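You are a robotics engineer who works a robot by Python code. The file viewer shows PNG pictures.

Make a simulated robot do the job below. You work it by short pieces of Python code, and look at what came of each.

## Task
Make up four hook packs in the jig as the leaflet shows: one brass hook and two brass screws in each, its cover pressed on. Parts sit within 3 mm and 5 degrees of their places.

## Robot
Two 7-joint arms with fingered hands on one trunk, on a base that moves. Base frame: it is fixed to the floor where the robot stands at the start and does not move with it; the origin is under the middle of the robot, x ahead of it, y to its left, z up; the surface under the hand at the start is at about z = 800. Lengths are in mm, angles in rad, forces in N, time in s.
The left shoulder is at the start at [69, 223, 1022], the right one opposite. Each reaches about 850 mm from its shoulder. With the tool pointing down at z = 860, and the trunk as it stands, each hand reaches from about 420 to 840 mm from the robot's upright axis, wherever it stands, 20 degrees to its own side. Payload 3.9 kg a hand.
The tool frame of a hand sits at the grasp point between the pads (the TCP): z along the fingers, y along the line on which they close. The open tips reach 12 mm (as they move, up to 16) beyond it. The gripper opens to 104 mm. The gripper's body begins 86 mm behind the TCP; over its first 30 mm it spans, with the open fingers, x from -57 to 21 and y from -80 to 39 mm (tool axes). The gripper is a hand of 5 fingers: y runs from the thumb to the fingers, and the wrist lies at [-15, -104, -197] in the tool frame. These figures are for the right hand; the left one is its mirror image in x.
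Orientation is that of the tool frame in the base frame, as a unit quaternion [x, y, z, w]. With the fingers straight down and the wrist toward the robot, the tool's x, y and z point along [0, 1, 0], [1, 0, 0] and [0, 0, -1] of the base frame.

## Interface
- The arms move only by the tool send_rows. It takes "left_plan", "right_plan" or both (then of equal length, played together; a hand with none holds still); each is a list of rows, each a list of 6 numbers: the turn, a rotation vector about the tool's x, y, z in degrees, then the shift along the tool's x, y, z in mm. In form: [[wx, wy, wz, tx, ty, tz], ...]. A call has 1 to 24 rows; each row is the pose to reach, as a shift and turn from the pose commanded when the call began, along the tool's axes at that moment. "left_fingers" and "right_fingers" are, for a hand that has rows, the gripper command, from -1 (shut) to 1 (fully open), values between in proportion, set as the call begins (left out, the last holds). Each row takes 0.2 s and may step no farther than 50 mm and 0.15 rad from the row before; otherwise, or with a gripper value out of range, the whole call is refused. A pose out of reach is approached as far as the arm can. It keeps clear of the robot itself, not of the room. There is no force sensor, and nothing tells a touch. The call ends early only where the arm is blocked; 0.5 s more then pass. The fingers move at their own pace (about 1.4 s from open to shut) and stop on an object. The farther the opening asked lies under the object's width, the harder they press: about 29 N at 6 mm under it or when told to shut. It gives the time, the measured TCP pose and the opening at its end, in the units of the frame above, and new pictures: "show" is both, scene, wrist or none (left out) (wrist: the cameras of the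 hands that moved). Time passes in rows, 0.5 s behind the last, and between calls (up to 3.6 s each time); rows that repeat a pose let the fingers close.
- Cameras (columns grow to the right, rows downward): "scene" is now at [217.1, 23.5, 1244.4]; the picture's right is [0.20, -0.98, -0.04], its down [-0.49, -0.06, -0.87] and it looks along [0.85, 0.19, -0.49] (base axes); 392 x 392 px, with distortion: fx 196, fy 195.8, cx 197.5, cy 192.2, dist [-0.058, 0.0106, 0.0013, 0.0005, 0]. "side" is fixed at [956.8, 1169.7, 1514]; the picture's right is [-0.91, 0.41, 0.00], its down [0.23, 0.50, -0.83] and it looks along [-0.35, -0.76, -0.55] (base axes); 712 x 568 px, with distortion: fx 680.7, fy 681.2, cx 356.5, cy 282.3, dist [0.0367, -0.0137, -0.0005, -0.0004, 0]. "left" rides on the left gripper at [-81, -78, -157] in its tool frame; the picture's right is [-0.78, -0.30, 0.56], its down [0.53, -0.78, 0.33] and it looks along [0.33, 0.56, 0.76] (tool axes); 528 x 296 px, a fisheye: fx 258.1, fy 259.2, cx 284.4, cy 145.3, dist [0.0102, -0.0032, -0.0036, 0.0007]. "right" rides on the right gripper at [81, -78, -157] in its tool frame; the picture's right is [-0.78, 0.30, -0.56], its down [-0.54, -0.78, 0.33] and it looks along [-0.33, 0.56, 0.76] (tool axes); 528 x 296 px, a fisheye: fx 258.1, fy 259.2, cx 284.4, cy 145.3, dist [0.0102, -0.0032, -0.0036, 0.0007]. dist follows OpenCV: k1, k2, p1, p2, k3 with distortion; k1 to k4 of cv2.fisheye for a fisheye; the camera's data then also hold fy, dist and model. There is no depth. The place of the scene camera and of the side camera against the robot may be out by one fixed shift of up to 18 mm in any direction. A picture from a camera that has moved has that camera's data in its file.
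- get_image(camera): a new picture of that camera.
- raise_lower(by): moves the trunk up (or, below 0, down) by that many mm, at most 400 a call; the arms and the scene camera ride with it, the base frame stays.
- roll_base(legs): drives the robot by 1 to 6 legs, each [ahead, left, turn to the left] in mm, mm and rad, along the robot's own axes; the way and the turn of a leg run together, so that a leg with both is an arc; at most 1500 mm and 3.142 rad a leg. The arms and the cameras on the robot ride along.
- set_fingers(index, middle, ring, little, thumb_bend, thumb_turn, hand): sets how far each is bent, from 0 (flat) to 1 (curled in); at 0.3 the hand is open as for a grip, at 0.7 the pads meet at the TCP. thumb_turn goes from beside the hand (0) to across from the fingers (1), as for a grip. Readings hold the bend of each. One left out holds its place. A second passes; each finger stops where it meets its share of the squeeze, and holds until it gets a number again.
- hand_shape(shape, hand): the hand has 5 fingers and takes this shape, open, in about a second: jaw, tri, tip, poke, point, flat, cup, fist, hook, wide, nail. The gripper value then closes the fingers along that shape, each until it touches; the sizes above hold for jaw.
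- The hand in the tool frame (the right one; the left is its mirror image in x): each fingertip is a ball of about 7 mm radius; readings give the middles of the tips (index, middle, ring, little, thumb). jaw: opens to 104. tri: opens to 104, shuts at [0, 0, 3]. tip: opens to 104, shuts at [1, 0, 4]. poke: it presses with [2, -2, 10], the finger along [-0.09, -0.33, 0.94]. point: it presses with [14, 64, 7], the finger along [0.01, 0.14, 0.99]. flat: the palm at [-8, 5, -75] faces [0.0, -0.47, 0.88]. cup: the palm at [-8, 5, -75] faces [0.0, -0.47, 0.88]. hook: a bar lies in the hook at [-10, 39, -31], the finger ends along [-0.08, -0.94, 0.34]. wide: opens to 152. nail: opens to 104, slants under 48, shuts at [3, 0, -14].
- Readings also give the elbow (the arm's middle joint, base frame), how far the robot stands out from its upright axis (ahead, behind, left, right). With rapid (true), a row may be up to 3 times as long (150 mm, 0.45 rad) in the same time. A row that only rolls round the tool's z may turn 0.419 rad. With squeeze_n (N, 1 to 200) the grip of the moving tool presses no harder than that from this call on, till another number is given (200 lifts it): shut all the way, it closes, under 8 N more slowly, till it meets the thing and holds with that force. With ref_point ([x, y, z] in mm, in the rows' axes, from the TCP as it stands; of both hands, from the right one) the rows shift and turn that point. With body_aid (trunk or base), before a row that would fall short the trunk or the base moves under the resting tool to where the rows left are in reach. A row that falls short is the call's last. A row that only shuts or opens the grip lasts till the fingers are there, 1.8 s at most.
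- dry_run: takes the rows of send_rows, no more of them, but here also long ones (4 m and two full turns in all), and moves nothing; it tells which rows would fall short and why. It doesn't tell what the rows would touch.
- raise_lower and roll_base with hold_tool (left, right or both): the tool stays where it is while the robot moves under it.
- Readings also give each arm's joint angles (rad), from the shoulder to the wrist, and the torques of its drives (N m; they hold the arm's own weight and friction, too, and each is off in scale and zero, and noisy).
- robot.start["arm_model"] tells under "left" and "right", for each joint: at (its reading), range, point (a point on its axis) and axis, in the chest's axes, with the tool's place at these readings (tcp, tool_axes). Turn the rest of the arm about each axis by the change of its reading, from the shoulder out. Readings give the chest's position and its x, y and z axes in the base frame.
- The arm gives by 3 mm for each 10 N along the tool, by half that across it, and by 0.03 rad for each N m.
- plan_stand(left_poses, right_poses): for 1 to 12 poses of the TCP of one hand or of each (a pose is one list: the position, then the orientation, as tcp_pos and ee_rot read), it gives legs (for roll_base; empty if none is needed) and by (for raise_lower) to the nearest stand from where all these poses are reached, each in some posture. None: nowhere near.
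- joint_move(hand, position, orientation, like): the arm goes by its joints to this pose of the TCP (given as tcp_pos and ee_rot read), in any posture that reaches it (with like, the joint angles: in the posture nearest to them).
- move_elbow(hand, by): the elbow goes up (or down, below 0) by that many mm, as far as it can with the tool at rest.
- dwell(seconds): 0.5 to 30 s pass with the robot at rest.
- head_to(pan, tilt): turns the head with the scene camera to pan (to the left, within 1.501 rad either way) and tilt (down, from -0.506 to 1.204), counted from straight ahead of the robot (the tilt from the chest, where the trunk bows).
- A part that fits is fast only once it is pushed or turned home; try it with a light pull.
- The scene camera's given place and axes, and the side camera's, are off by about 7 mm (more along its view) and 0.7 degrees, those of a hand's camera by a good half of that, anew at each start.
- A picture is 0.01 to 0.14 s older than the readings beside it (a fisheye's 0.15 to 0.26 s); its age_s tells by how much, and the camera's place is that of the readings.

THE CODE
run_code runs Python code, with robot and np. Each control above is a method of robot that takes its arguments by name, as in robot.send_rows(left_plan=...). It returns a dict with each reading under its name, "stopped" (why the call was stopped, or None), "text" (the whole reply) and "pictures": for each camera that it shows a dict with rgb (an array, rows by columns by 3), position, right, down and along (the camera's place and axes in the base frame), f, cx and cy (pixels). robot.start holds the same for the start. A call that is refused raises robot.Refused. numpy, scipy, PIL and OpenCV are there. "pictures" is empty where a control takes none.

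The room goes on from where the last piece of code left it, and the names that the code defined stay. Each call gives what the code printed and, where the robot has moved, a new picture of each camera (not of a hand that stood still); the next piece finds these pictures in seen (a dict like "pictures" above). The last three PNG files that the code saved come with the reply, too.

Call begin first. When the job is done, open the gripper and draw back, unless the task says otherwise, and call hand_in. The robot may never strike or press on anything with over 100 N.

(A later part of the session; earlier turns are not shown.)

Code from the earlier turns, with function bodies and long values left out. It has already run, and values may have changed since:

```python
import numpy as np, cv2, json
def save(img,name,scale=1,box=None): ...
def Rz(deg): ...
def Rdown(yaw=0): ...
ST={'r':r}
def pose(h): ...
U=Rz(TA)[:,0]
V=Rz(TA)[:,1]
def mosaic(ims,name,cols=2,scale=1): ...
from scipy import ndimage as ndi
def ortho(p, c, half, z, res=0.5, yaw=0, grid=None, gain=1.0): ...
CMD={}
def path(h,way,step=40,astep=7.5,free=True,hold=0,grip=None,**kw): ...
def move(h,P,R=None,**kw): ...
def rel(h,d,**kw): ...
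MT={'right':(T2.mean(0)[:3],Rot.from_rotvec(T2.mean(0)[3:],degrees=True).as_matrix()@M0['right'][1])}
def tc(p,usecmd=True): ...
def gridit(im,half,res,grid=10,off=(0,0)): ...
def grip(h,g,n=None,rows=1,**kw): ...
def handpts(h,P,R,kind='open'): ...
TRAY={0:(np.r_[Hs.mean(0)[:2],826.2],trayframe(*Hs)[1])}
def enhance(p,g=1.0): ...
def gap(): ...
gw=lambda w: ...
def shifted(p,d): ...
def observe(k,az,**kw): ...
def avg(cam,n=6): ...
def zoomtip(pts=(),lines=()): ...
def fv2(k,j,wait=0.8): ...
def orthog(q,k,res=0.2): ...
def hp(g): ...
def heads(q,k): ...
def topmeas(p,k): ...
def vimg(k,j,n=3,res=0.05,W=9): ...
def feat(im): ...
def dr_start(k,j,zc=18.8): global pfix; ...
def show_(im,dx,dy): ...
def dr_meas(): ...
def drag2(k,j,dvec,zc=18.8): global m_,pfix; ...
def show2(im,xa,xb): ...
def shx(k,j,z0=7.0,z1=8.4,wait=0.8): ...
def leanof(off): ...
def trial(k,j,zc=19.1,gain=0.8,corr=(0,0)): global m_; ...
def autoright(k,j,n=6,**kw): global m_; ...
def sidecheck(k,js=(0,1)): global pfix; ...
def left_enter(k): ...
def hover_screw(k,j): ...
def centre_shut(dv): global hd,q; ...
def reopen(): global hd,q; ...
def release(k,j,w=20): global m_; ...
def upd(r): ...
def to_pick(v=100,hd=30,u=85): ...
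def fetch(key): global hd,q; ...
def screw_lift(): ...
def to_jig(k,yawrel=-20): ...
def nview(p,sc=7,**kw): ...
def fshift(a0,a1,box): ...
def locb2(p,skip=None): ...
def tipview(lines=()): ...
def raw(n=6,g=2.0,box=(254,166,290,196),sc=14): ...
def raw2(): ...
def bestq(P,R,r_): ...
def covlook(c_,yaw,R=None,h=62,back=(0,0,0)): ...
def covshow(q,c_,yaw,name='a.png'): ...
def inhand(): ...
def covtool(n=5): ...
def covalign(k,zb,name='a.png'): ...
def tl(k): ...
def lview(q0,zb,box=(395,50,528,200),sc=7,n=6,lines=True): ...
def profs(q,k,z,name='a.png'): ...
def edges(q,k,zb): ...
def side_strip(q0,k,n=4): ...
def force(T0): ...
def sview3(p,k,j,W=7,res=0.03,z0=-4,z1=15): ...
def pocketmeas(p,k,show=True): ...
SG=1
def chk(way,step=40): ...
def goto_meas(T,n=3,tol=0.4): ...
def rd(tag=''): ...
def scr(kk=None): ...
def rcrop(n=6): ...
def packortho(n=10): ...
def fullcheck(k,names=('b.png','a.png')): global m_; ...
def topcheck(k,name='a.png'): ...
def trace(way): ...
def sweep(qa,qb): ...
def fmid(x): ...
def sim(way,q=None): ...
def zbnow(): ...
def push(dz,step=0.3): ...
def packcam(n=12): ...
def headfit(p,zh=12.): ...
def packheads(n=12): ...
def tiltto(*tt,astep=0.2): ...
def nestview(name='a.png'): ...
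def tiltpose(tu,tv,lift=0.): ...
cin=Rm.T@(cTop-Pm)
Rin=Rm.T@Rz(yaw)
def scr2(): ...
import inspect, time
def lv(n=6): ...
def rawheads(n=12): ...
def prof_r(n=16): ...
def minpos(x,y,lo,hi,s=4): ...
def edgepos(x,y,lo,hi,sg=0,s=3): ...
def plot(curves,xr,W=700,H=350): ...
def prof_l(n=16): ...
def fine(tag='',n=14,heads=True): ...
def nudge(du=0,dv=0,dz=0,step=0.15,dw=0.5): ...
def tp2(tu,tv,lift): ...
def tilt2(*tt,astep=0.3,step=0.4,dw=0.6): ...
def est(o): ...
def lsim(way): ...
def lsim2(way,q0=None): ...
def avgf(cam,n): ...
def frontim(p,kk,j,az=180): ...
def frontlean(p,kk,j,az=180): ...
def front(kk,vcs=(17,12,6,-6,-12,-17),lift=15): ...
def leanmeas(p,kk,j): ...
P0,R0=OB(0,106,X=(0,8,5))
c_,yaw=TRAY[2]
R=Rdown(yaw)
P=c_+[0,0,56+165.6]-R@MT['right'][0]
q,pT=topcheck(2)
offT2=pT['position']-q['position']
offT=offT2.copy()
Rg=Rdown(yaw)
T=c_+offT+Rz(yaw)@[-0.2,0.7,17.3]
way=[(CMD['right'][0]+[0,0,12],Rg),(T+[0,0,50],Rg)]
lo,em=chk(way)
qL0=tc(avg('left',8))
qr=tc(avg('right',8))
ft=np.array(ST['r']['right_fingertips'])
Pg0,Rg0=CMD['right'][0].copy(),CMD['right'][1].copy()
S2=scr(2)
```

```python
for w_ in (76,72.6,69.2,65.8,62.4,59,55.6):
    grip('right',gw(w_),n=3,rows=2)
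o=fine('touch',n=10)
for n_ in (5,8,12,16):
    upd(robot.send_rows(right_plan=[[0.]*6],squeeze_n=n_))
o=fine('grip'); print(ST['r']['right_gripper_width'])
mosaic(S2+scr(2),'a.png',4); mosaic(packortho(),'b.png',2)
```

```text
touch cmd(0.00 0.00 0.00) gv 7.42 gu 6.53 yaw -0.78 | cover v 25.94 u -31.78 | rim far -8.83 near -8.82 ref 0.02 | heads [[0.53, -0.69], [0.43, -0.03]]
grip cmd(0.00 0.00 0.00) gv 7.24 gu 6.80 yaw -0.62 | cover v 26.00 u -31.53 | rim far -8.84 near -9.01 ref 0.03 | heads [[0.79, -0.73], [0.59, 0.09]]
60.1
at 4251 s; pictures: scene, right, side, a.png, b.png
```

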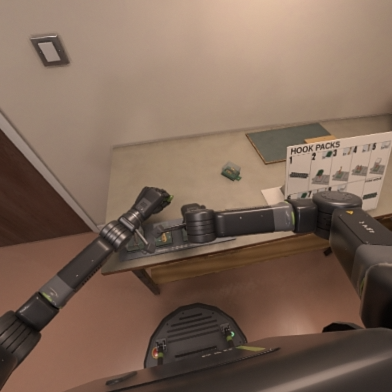

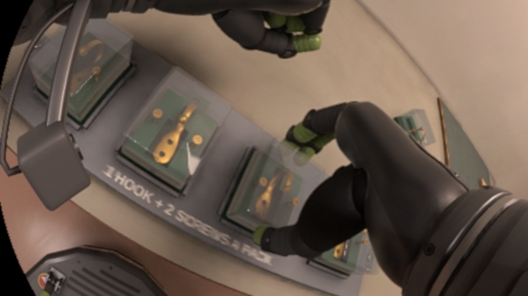

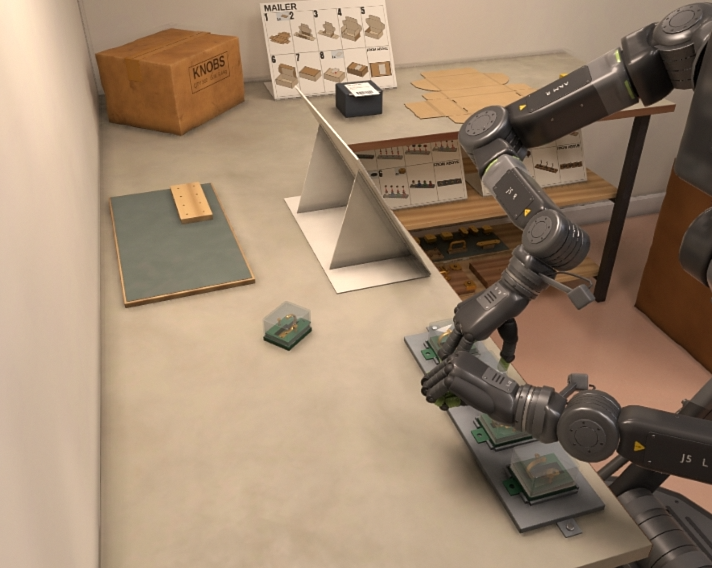

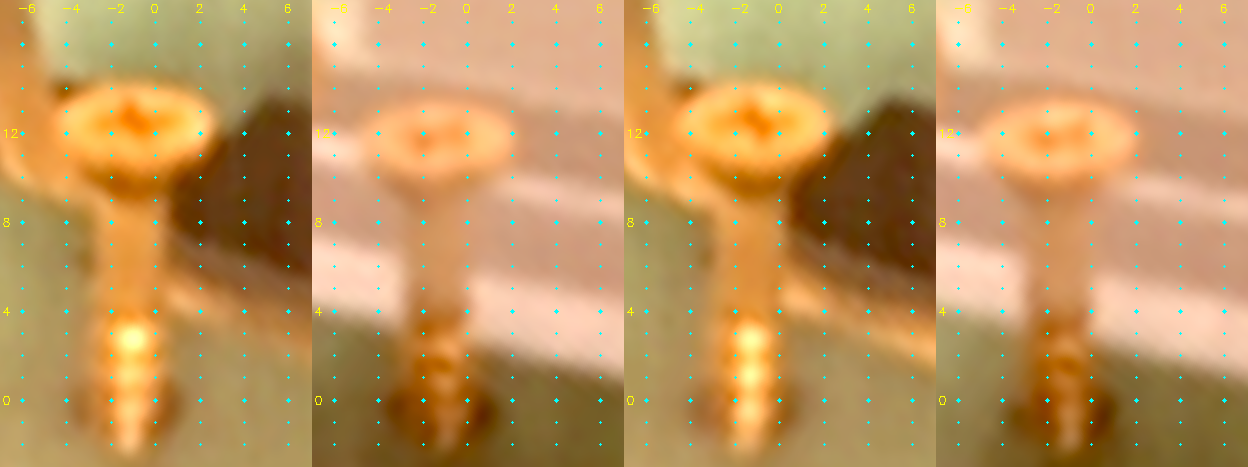

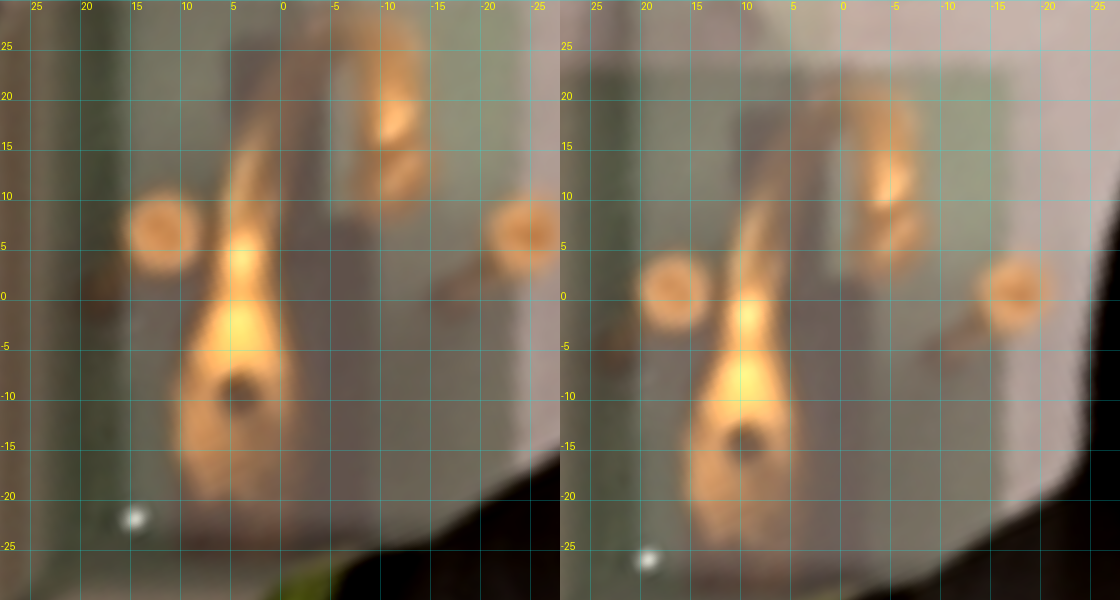

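```python
def rawheads(n=12):
    pr,p=prof_r(n); cv=(edgepos(*pr['Lf'],23.5,27.5,-1)+edgepos(*pr['Ln'],23.5,27.5,-1))/2; cu=edgepos(*pr['N'],-33.5,-29.5,1)
    h_=headfit(p); print('raw',np.round(h_,2).tolist(),'diff u %.2f v %.2f'%tuple(h_[0]-h_[1]),'cover u %.2f v %.2f'%(cu,cv)); return h_
rawheads()
for tv in (3,6,9,12,15):
    h_=tilt2((0.3,tv,-0.3+tv*0.04),astep=0.3,step=0.5)
    if h_[0,1]>0.6: break
print('gap',gap()); mosaic(packortho(),'b.png',2); save(lv(),'a.png')
```

```text
raw [[0.76, -0.7], [0.54, 0.08]] diff u 0.22 v -0.77 cover u -31.53 v 26.04
tilt u 0.2 v 3.0 raw [[0.85, -1.16], [0.05, 2.05]] diff u 0.80 v -3.20 cover u -31.54 v 25.79
tilt u 0.5 v 5.7 raw [[0.53, 0.82], [0.11, 1.83]] diff u 0.42 v -1.01 cover u -31.50 v 25.74
gap 38.86509431694421
at 4257 s; pictures: scene, right, side, b.png, a.png
```

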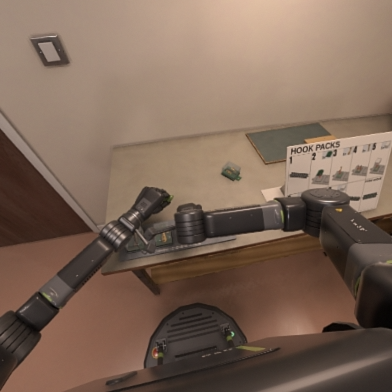

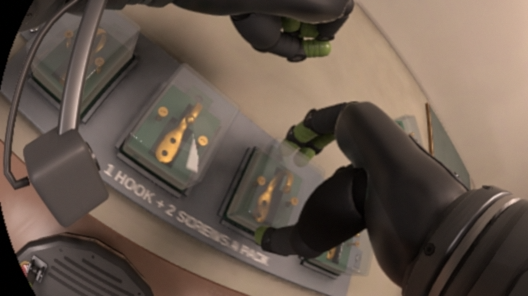

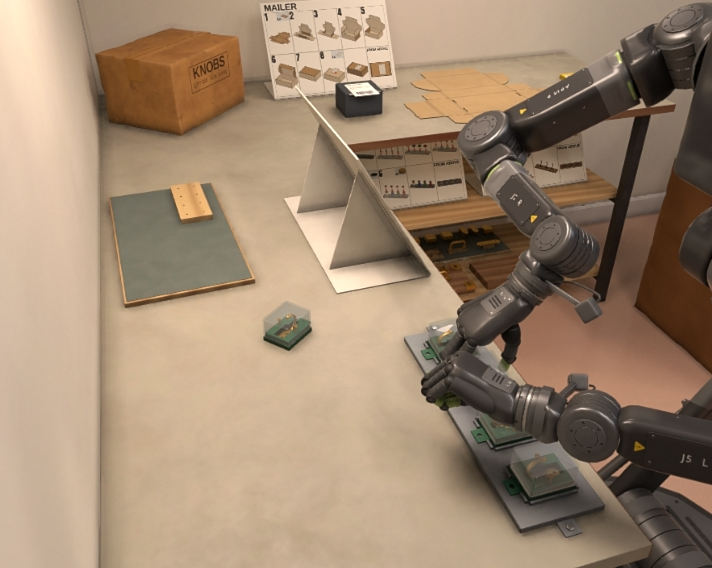

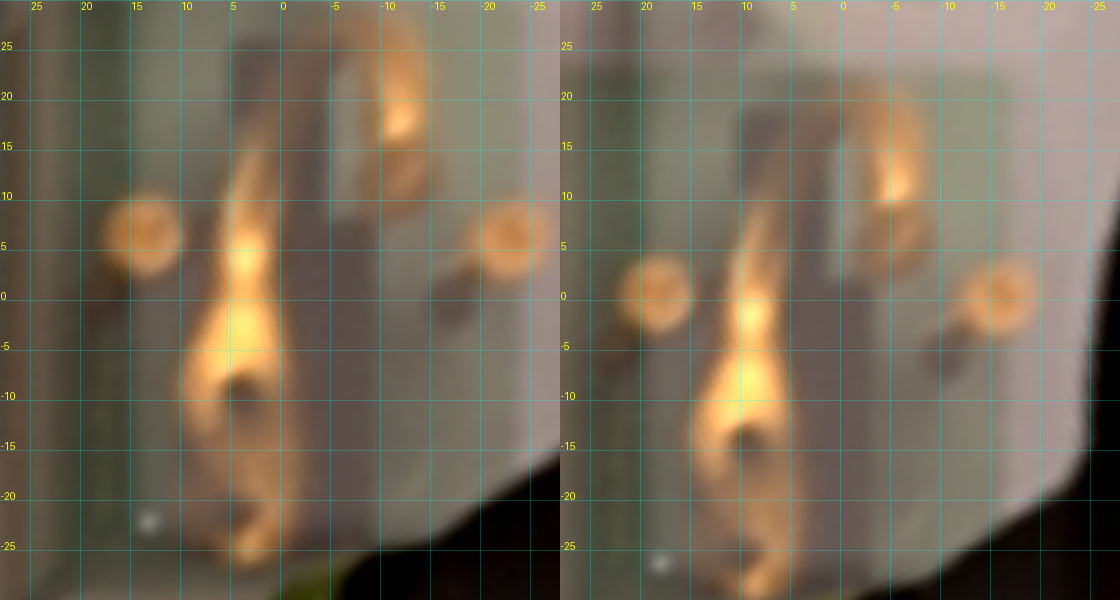

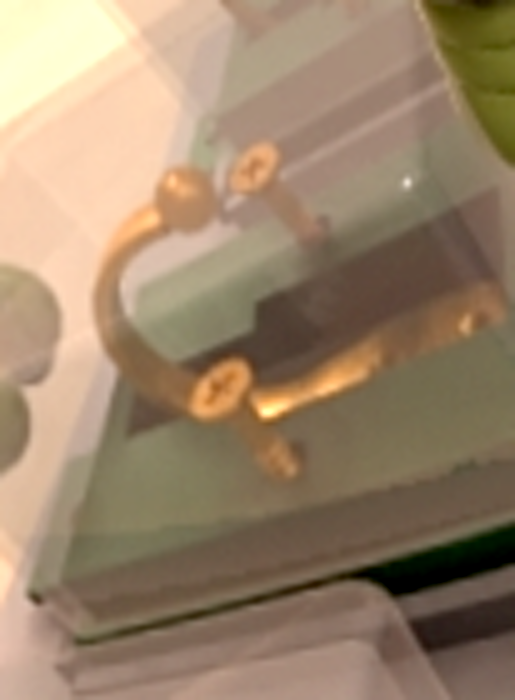

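```python
for tv in (10,14):
    h_=tilt2((0.3,tv,0.2),astep=0.4,step=0.6); print('gap',round(gap()))
upd(robot.dwell(seconds=10)); rawheads()
mosaic(packortho(),'b.png',2); save(lv(),'a.png')
```

```text
tilt u 0.3 v 9.7 raw [[0.46, 0.78], [0.24, 1.68]] diff u 0.22 v -0.90 cover u -31.56 v 25.60
gap 31
tilt u 0.1 v 13.9 raw [[0.49, 0.64], [0.22, 1.69]] diff u 0.27 v -1.05 cover u -31.51 v 25.64
gap 24
raw [[0.09, 1.08], [0.2, 1.88]] diff u -0.11 v -0.80 cover u -31.88 v 25.82
at 4273 s; pictures: scene, right, side, b.png, a.png
```

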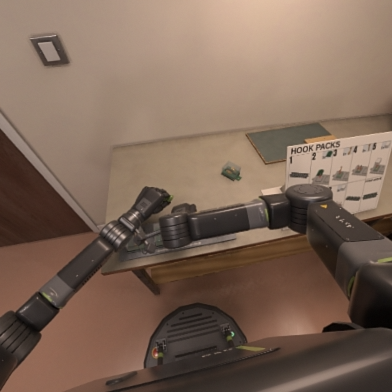

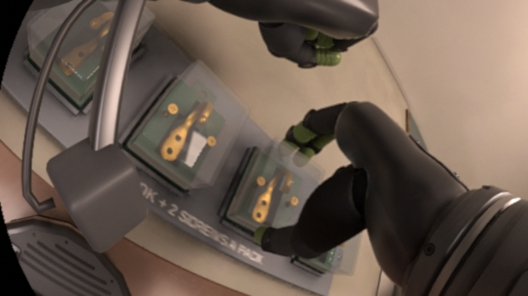

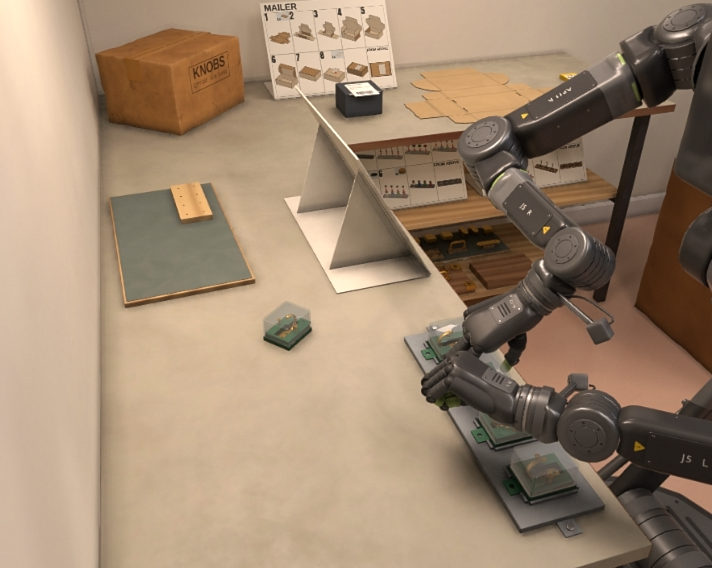

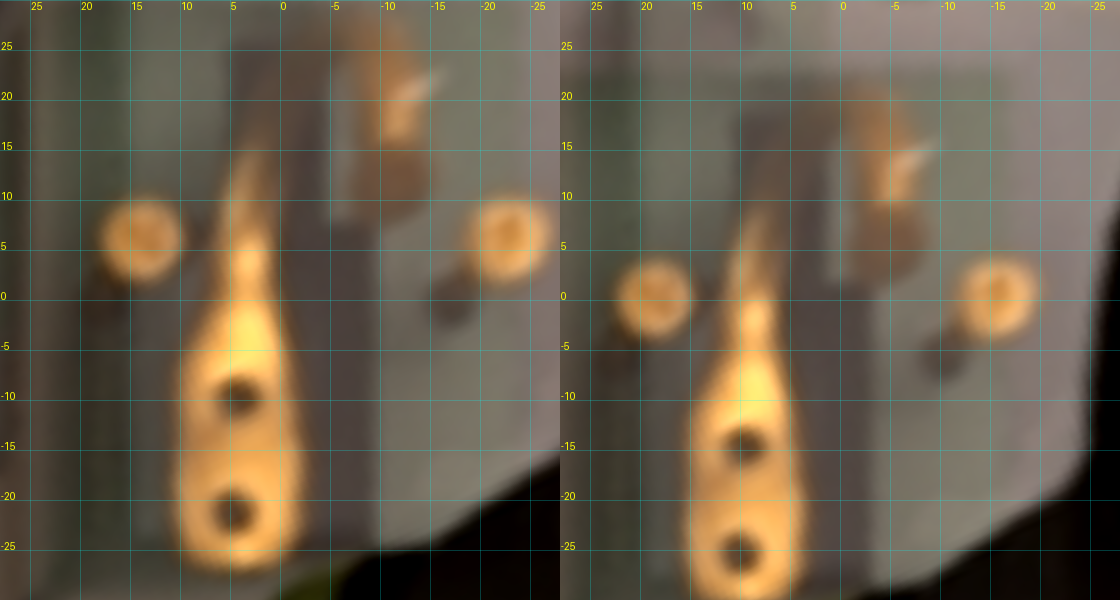

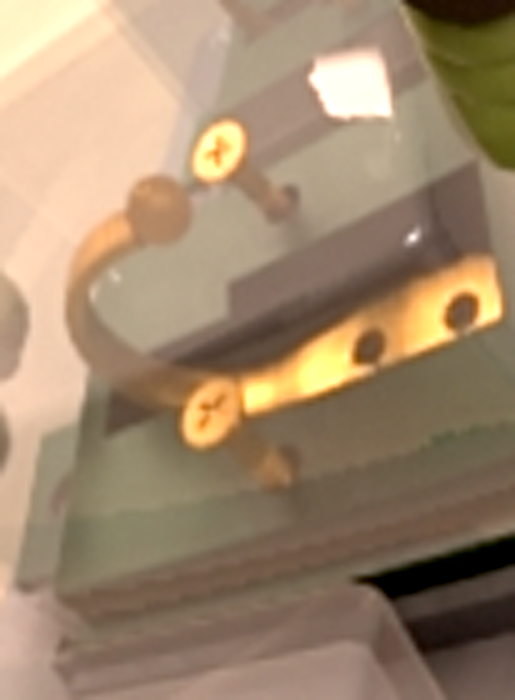

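```python
for i in range(3):
    rawheads(20); upd(robot.dwell(seconds=20))
rawheads(20)
```

```text
raw [[0.04, 1.1], [0.19, 1.89]] diff u -0.15 v -0.79 cover u -31.88 v 25.82
raw [[0.13, 1.22], [0.09, 2.02]] diff u 0.04 v -0.81 cover u -31.89 v 25.82
raw [[0.17, 1.3], [0.01, 2.16]] diff u 0.15 v -0.86 cover u -31.89 v 25.81
raw [[0.29, 1.45], [0.19, 2.56]] diff u 0.10 v -1.11 cover u -31.75 v 26.02
at 4333 s; pictures: scene, side
```

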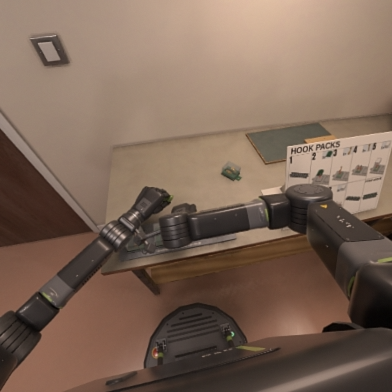

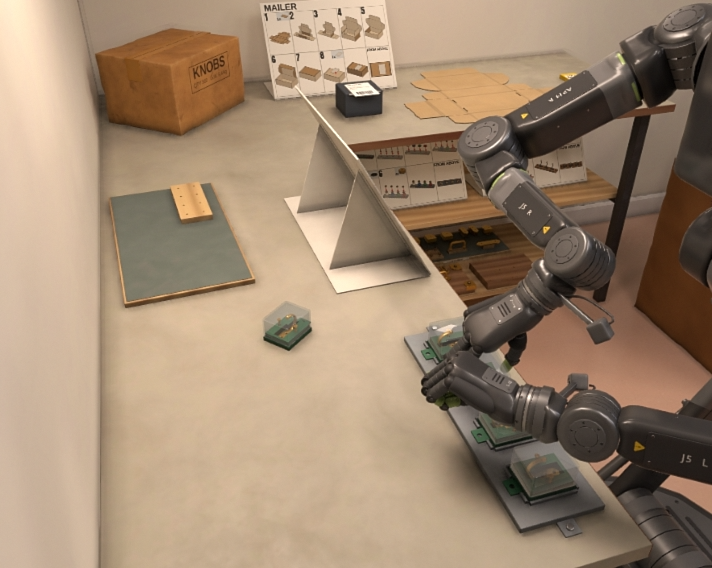

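```python
def relheads(n=20,tag=''):
    p=packcam(n); res=0.1
    im=ortho(p,c_,(36,30),c_[2],res,yaw).astype(float); us=36-np.arange(im.shape[0])*res; vs=30-np.arange(im.shape[1])*res; y=im[:,:,1]-0.6*im[:,:,0]; g_=im.sum(2)
    mv=lambda a,b,I:(vs,I[(us>=a)&(us<=b)].mean(0)); mu=lambda a,b,I:(us,I[:,(vs>=a)&(vs<=b)].mean(1))
    ev=edgepos(*mv(-20,-6,y),-12,-6.5,-1); et=edgepos(*mv(12,26,g_),-26.5,-21.5); eu=edgepos(*mu(-8,-6,y),5,11.5,1)
    h_=headfit(p); dv=ev+9.9; du=eu-8
    print(tag,'t %.0f pocket v %.2f u %.2f trayedge %.2f | heads'%(ST['r']['t'],dv,du,et),np.round(h_-[du,dv],2).tolist(),'diff u %.2f v %.2f'%tuple(h_[0]-h_[1])); return h_-[du,dv]
for i in range(5):
    relheads(); upd(robot.dwell(seconds=30))
relheads()
mosaic(packortho(),'b.png',2); save(lv(),'a.png')
```

```text
t 4332 pocket v 0.69 u 0.08 trayedge -23.98 | heads [[0.21, 0.78], [0.1, 1.86]] diff u 0.10 v -1.08
 t 4362 pocket v 0.52 u -0.17 trayedge -24.46 | heads [[0.48, 0.88], [0.4, 1.97]] diff u 0.08 v -1.09
 t 4392 pocket v 0.50 u -0.10 trayedge -24.67 | heads [[0.23, 0.98], [-0.03, 1.92]] diff u 0.26 v -0.94
 t 4422 pocket v 0.63 u -0.30 trayedge -24.18 | heads [[0.38, 0.99], [0.27, 1.93]] diff u 0.10 v -0.94
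 t 4452 pocket v 0.44 u -0.75 trayedge -24.61 | heads [[0.95, 0.86], [0.5, 1.82]] diff u 0.45 v -0.96
 t 4482 pocket v 0.52 u -0.21 trayedge -24.36 | heads [[0.44, 1.0], [0.07, 1.93]] diff u 0.37 v -0.94
at 4483 s; pictures: scene, side, b.png, a.png
```

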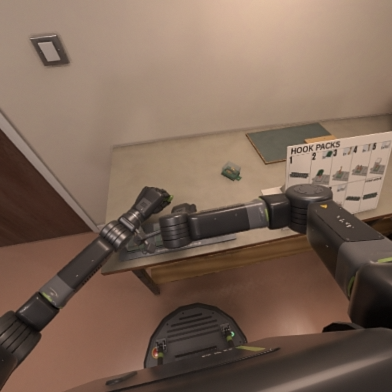

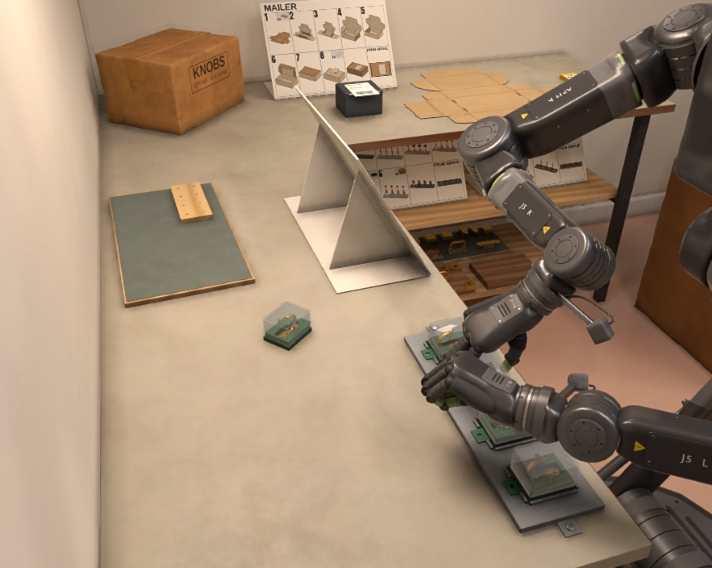

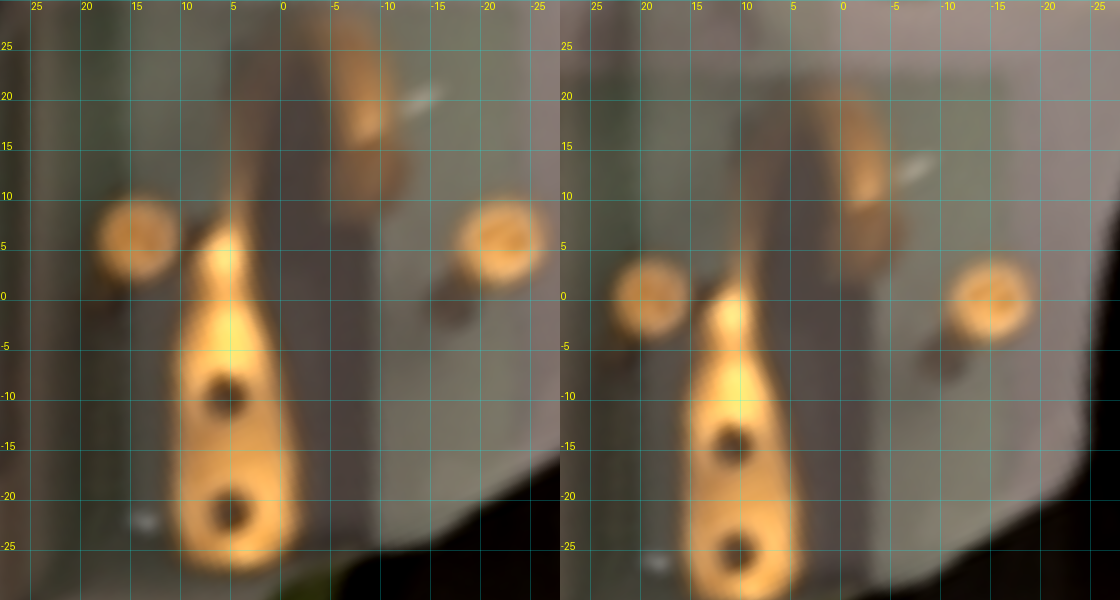

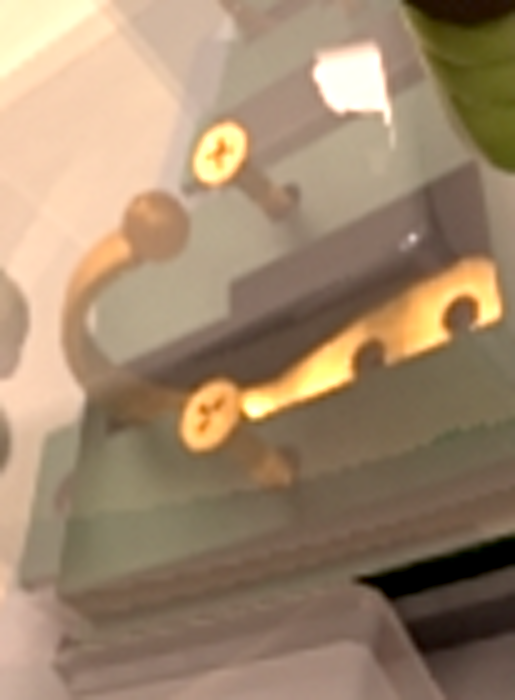

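```python
tilt2((0.3,14,5.5),step=0.6)
def cycle(top=14,fast=6.6,tu=0.3):
    path('right',[tp2(tu,0.01,5.5),tp2(tu,-4,5.5)],step=2,astep=1.2,free=False)
    path('right',[tp2(tu,-8,5.5)],step=1,astep=0.35,free=False); upd(robot.dwell(seconds=0.5)); a=relheads(12,'right')
    path('right',[tp2(tu,-0.01,5.5),tp2(tu,1,5.5)],step=2,astep=0.8,free=False)
    path('right',[tp2(tu,top,5.5)],step=20,astep=fast,free=False); upd(robot.dwell(seconds=0.6)); b=relheads(12,'left ')
    return a,b
for i in range(2): cycle()
print('gap',gap(),ST['r']['right_gripper_width']); mosaic(packortho(),'b.png',2)
```

```text
tilt u 0.1 v 13.9 raw [[0.06, 1.58], [-0.11, 2.39]] diff u 0.17 v -0.81 cover u -31.89 v 25.73
right t 4492 pocket v 0.57 u 0.39 trayedge -24.29 | heads [[0.18, -0.66], [-0.41, 2.0]] diff u 0.59 v -2.65
left  t 4497 pocket v 1.41 u -0.14 trayedge -23.37 | heads [[1.19, 0.04], [0.23, 1.29]] diff u 0.97 v -1.26
right t 4503 pocket v 0.97 u -1.21 trayedge -23.61 | heads [[0.74, -2.79], [1.15, 1.6]] diff u -0.41 v -4.39
left  t 4508 pocket v 0.85 u -0.67 trayedge -23.89 | heads [[-0.61, 0.74], [0.69, 1.72]] diff u -1.30 v -0.98
gap 23.809986318940446 58.8
at 4508 s; pictures: scene, right, side, b.png
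```

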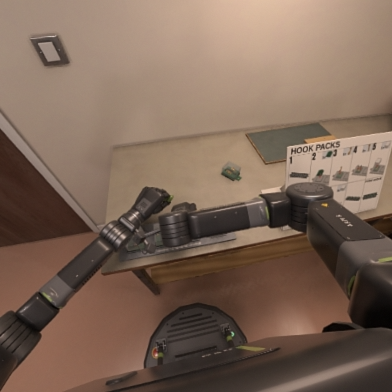

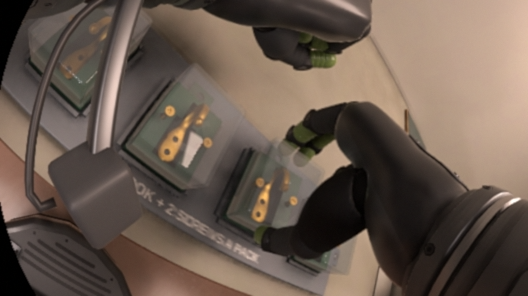

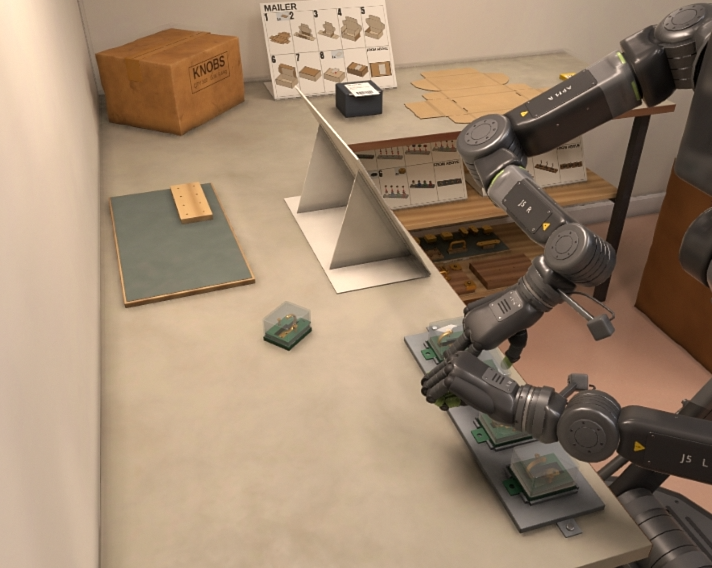

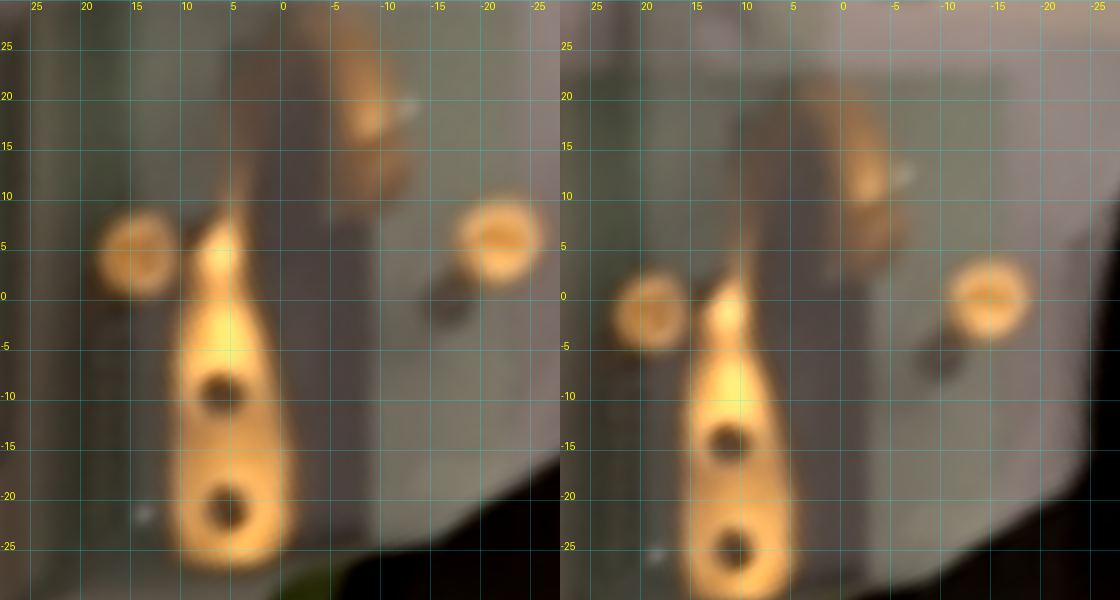

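```python
for t_ in [(9,6,5.5),(2,15.5,5.5)]:
    P_,R_=tp2(*t_); W,rw=handpts('left',*CMD['left'],'fist'); W2,r2=handpts('right',P_,R_); g_=(np.linalg.norm(W[:,None]-W2[None],axis=2)-rw[:,None]-r2[None]).min(); print(t_,'gap %.0f'%g_); assert g_>14
tilt2((0.3,6,5.5),(9,6,5.5),astep=0.8,step=1.5)
tilt2((2,6,5.5),(2,15.5,5.5),astep=0.8,step=1.5)
t0=time.time()
for i in range(5):
    relheads(24); upd(robot.dwell(seconds=30)); upd(robot.dwell(seconds=30))
relheads(24); print('real s',time.time()-t0,ST['r']['right_gripper_width'])
mosaic(packortho(),'b.png',2); save(lv(),'a.png')
```

```text
(9, 6, 5.5) gap 29
(2, 15.5, 5.5) gap 19
tilt u 9.1 v 5.9 raw [[0.8, 1.53], [0.02, 2.53]] diff u 0.78 v -1.00 cover u -31.43 v 26.04
tilt u 2.0 v 15.4 raw [[0.57, 1.49], [0.01, 2.59]] diff u 0.56 v -1.10 cover u -31.73 v 26.12
 t 4518 pocket v 0.78 u 0.37 trayedge -23.92 | heads [[0.22, 0.68], [-0.35, 1.79]] diff u 0.56 v -1.12
 t 4578 pocket v 0.33 u 0.07 trayedge -24.65 | heads [[0.4, 1.67], [0.16, 2.02]] diff u 0.24 v -0.35
 t 4638 pocket v 0.98 u -0.42 trayedge -24.37 | heads [[1.26, 1.64], [0.54, 1.67]] diff u 0.72 v -0.03
 t 4698 pocket v 0.74 u -0.42 trayedge -23.86 | heads [[1.32, 1.83], [0.56, 1.83]] diff u 0.77 v 0.00
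 t 4758 pocket v 0.98 u -0.63 trayedge -23.68 | heads [[1.14, 1.74], [0.53, 1.67]] diff u 0.61 v 0.07
 t 4818 pocket v 0.95 u -0.80 trayedge -23.67 | heads [[1.45, 1.8], [0.83, 1.73]] diff u 0.62 v 0.07
real s 377.36963844299316 59.3
at 4818 s; pictures: scene, side, b.png, a.png
```

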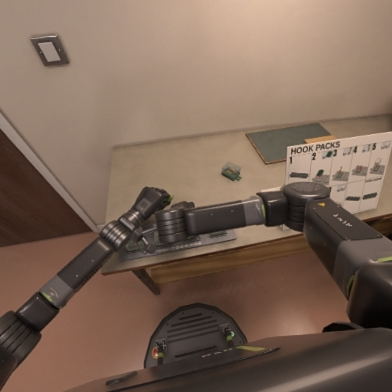

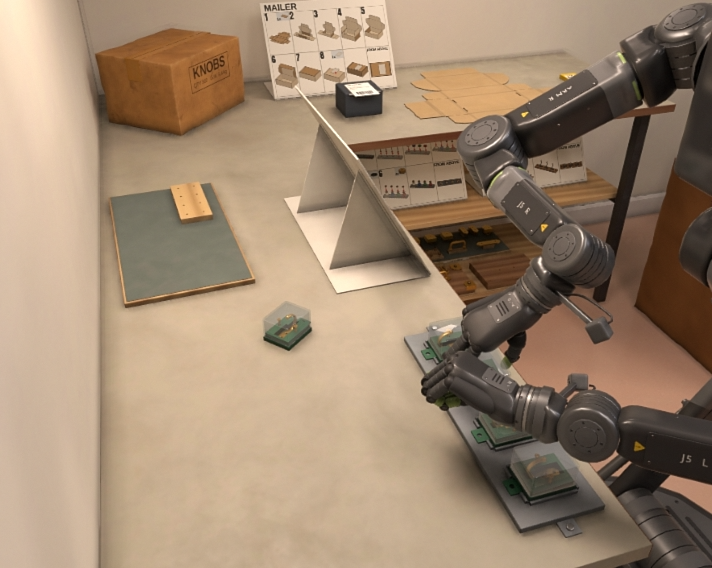

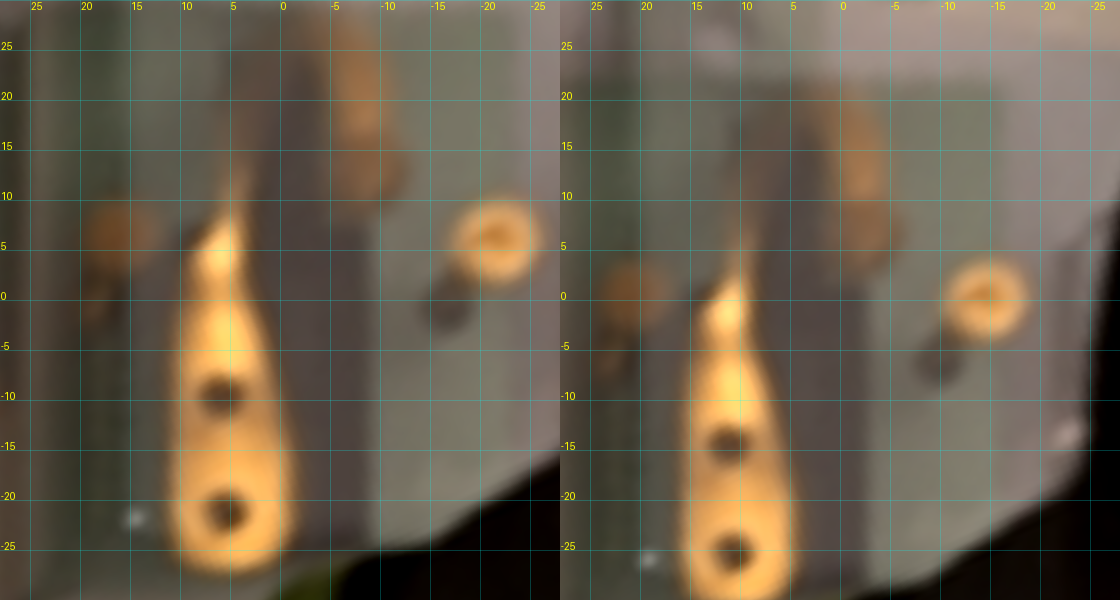

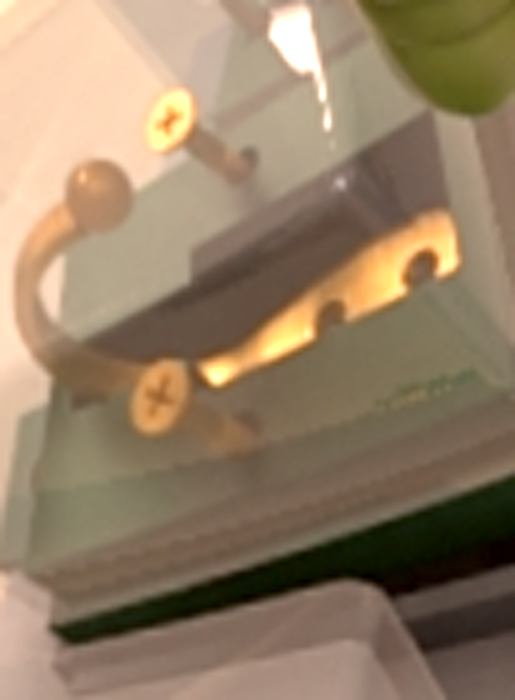

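```python
def gapat(t_):
    P_,R_=tp2(*t_); W,rw=handpts('left',*CMD['left'],'fist'); W2,r2=handpts('right',P_,R_); return (np.linalg.norm(W[:,None]-W2[None],axis=2)-rw[:,None]-r2[None]).min()
print([round(gapat(t_)) for t_ in [(0.01,6,5.5),(-7,5,5.5),(-15,4,5.5)]]); lo,em=chk([tp2(0.01,6,5.5),tp2(-15,4,5.5)],step=5); assert em<0.01 and lo[5]>15
tilt2((0.01,6,5.5),(-0.01,6,5.5),(-15,4,5.5),astep=0.8,step=1.5); print(ST['r']['right_joint angles'])
for i in range(3):
    relheads(24); upd(robot.dwell(seconds=30))
relheads(24)
mosaic(packortho(),'b.png',2); save(lv(),'a.png')
```

```text
[39, 46, 54]
path clear/env [206. 206. 313. 257. 446.  31.] ikerr 0.000
tilt u -15.0 v 3.9 raw [[-1.33, 2.87], [-2.47, 2.88]] diff u 1.15 v -0.01 cover u -31.85 v 26.52
[0.904, 0.48, -1.682, 2.058, -0.054, -1.627, 1.623]
 t 4826 pocket v 1.58 u 1.27 trayedge -23.19 | heads [[-2.61, 1.29], [-3.75, 1.29]] diff u 1.14 v -0.00
 t 4856 pocket v 1.57 u 2.53 trayedge -23.44 | heads [[-3.86, 1.26], [-5.05, 1.25]] diff u 1.20 v 0.01
 t 4887 pocket v 1.00 u 2.16 trayedge -22.57 | heads [[-4.03, 1.82], [-4.7, 1.74]] diff u 0.67 v 0.08
 t 4917 pocket v 1.14 u 1.73 trayedge -22.62 | heads [[-3.77, 1.67], [-4.33, 1.63]] diff u 0.56 v 0.03
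at 4917 s; pictures: scene, right, side, b.png, a.png
```

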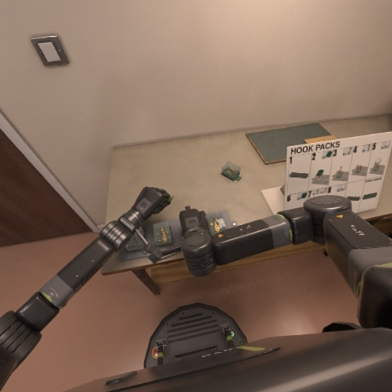

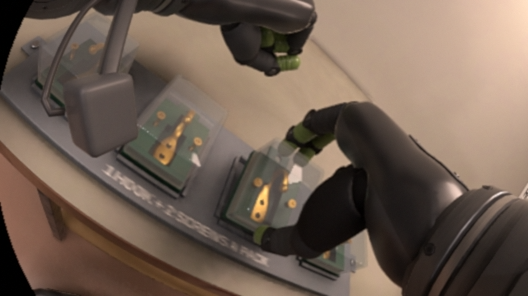

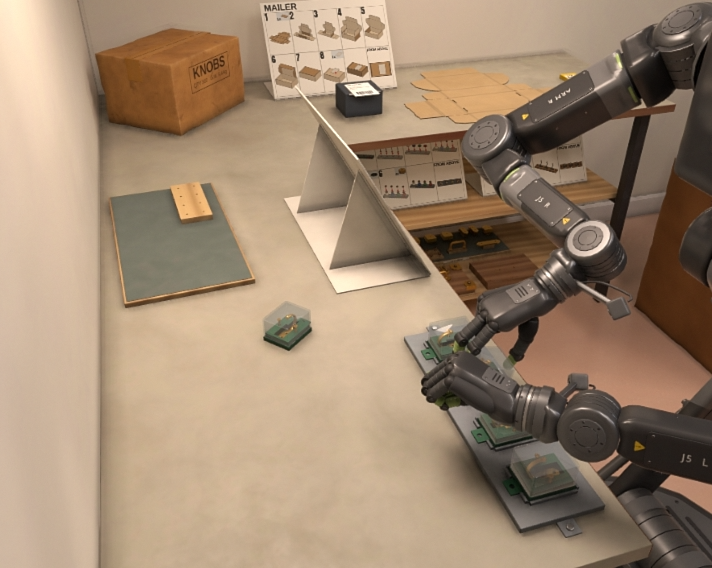

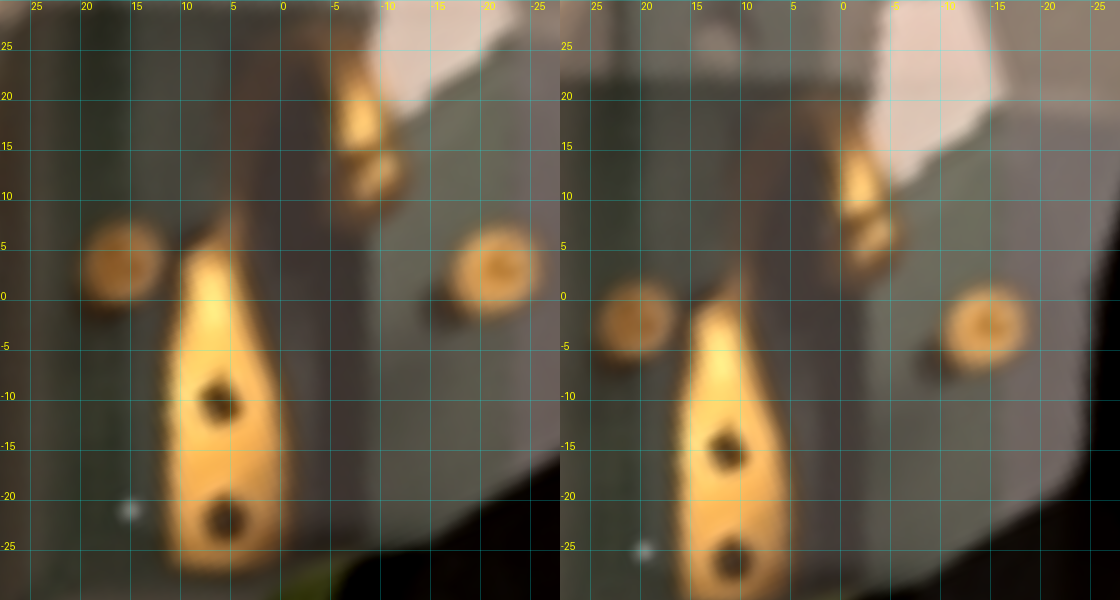

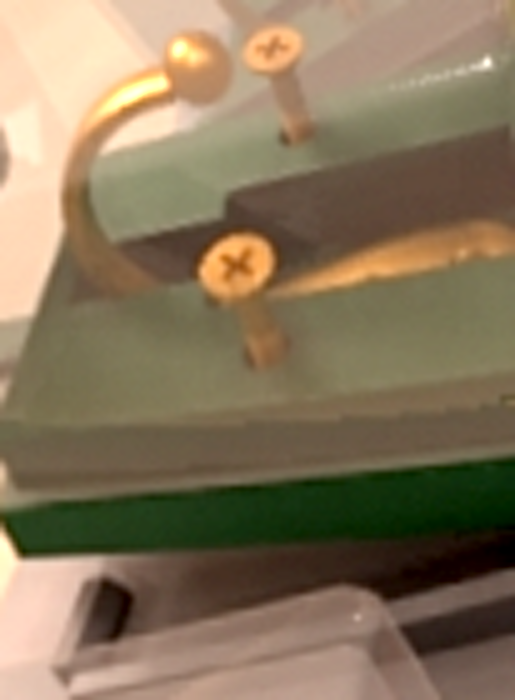

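```python
def inpack(n=20,name=None):
    p=packcam(n); res=0.1
    im=ortho(p,c_,(36,30),c_[2],res,yaw).astype(float); us=36-np.arange(im.shape[0])*res; vs=30-np.arange(im.shape[1])*res; y=im[:,:,1]-0.6*im[:,:,0]
    pr,_=prof_r(6); cu=edgepos(*pr['N'],-33.5,-29.5,1)
    ev=edgepos(vs,y[(us>=-20)&(us<=-6)].mean(0),-12,-6.5,-1); dv=ev+9.9; du=cu+31.85
    q=shifted(p,-(Rz(yaw)@np.array([du,dv,0]))); h_=headfit(q)
    im=ortho(q,c_+Rz(yaw)@[-10,0,0],(18,12),c_[2]-6.2,res,yaw).astype(float); g_=ndi.gaussian_filter(im[...,0],3); H=[]
    an=np.radians(np.arange(0,360,15)); g=np.arange(-3.5,3.51,0.1); CU,CV=np.meshgrid(g,g,indexing='ij')
    for u0 in (-4.6,-16.7):
        smp=lambda r: ndi.map_coordinates(g_,[(8-(u0+CU[...,None]+r*np.cos(an)))/res,(12-(CV[...,None]+r*np.sin(an)))/res],order=1)
        sc=np.sort(smp(3.0)-smp(1.0),2)[...,:16].mean(2); w=np.clip(sc-(sc.max()-0.15*abs(sc.max())),0,None); H.append(((w*CU).sum()/w.sum(),(w*CV).sum()/w.sum()))
    print('t %.0f shift %.2f %.2f heads'%(ST['r']['t'],du,dv),np.round(h_,2).tolist(),'diff',np.round(h_[0]-h_[1],2),'hook holes off',np.round(H,2).tolist())
    if name: mosaic([gridit(ortho(enhance(q),c_,(30,26),c_[2]+z_,0.1,yaw),(30,26),0.1,5) for z_ in (-6.2,0,12)],name,3)
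    return h_,np.array(H)
inpack(); upd(robot.dwell(seconds=30)); inpack(); upd(robot.dwell(seconds=20)); inpack(name='a.png')
```

```text
t 4917 shift -0.19 1.23 heads [[-1.91, 1.79], [-2.54, 1.83]] diff [ 0.63 -0.04] hook holes off [[-3.0, 2.06], [-2.91, 1.55]]
t 4947 shift -0.27 1.23 heads [[-2.04, 2.04], [-2.44, 1.98]] diff [0.4  0.06] hook holes off [[-2.99, 2.09], [-2.84, 1.55]]
t 4967 shift -0.28 1.22 heads [[-2.18, 2.01], [-2.44, 2.03]] diff [ 0.27 -0.02] hook holes off [[-2.99, 2.1], [-2.83, 1.56]]
at 4967 s; pictures: scene, side, a.png
```

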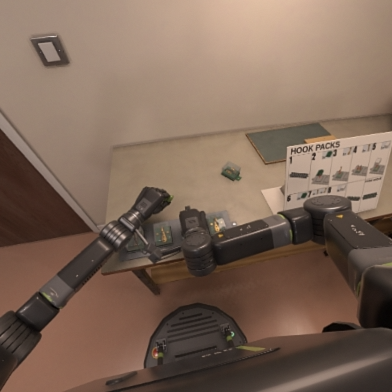

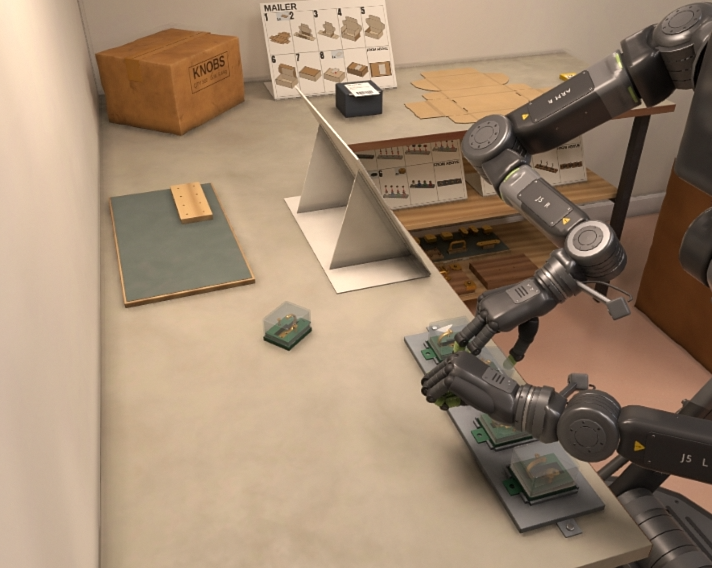

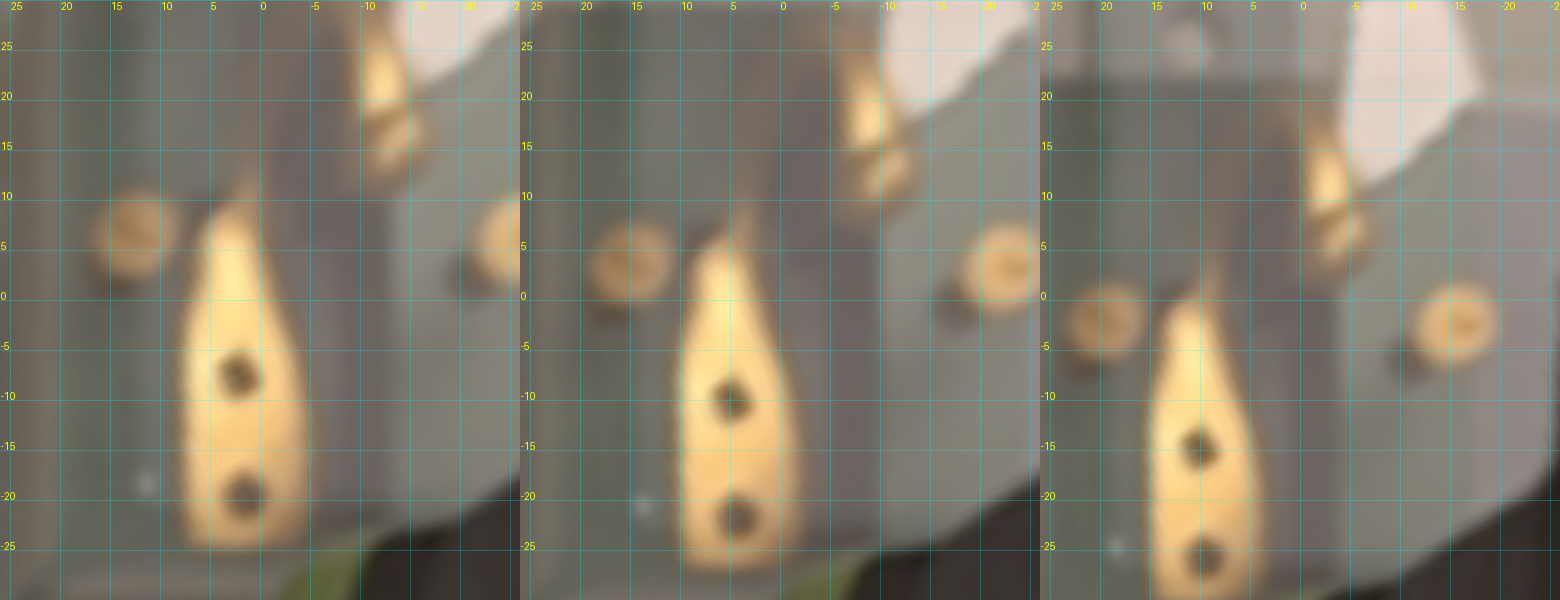

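```python
lo,em=chk([tp2(-0.01,0.01,5.5),tp2(18,-17,5.5)],step=5); assert em<0.01 and lo[:4].min()>100
tilt2((-0.01,0.01,5.5),(0.01,-0.01,5.5),(12,-10,5.5),astep=0.9,step=1.5); inpack(12)
tilt2((16,-15,5.5),astep=0.7,step=1.2); h_,H=inpack(12)
upd(robot.dwell(seconds=3)); h_,H=inpack(12,name='a.png')
```

```text
path clear/env [217. 197. 246. 186. 424.  33.] ikerr 0.000
tilt u 11.9 v -10.0 raw [[-2.18, 2.89], [-2.47, 2.78]] diff u 0.29 v 0.11 cover u -31.95 v 26.18
t 4975 shift -0.09 1.62 heads [[-2.22, 1.81], [-2.57, 1.56]] diff [0.36 0.26] hook holes off [[-3.47, 1.6], [1.14, -1.32]]
tilt u 15.9 v -15.1 raw [[-2.09, 2.79], [-2.39, 2.78]] diff u 0.30 v 0.01 cover u -31.92 v 26.15
t 4978 shift -0.07 1.50 heads [[-2.06, 1.56], [-2.49, 1.76]] diff [ 0.44 -0.2 ] hook holes off [[-0.26, -0.14], [0.14, -0.36]]
t 4981 shift -0.09 1.38 heads [[-1.73, 1.58], [-2.28, 1.59]] diff [ 0.55 -0.02] hook holes off [[-0.13, 0.2], [0.16, -0.28]]
at 4981 s; pictures: scene, right, side, a.png
```

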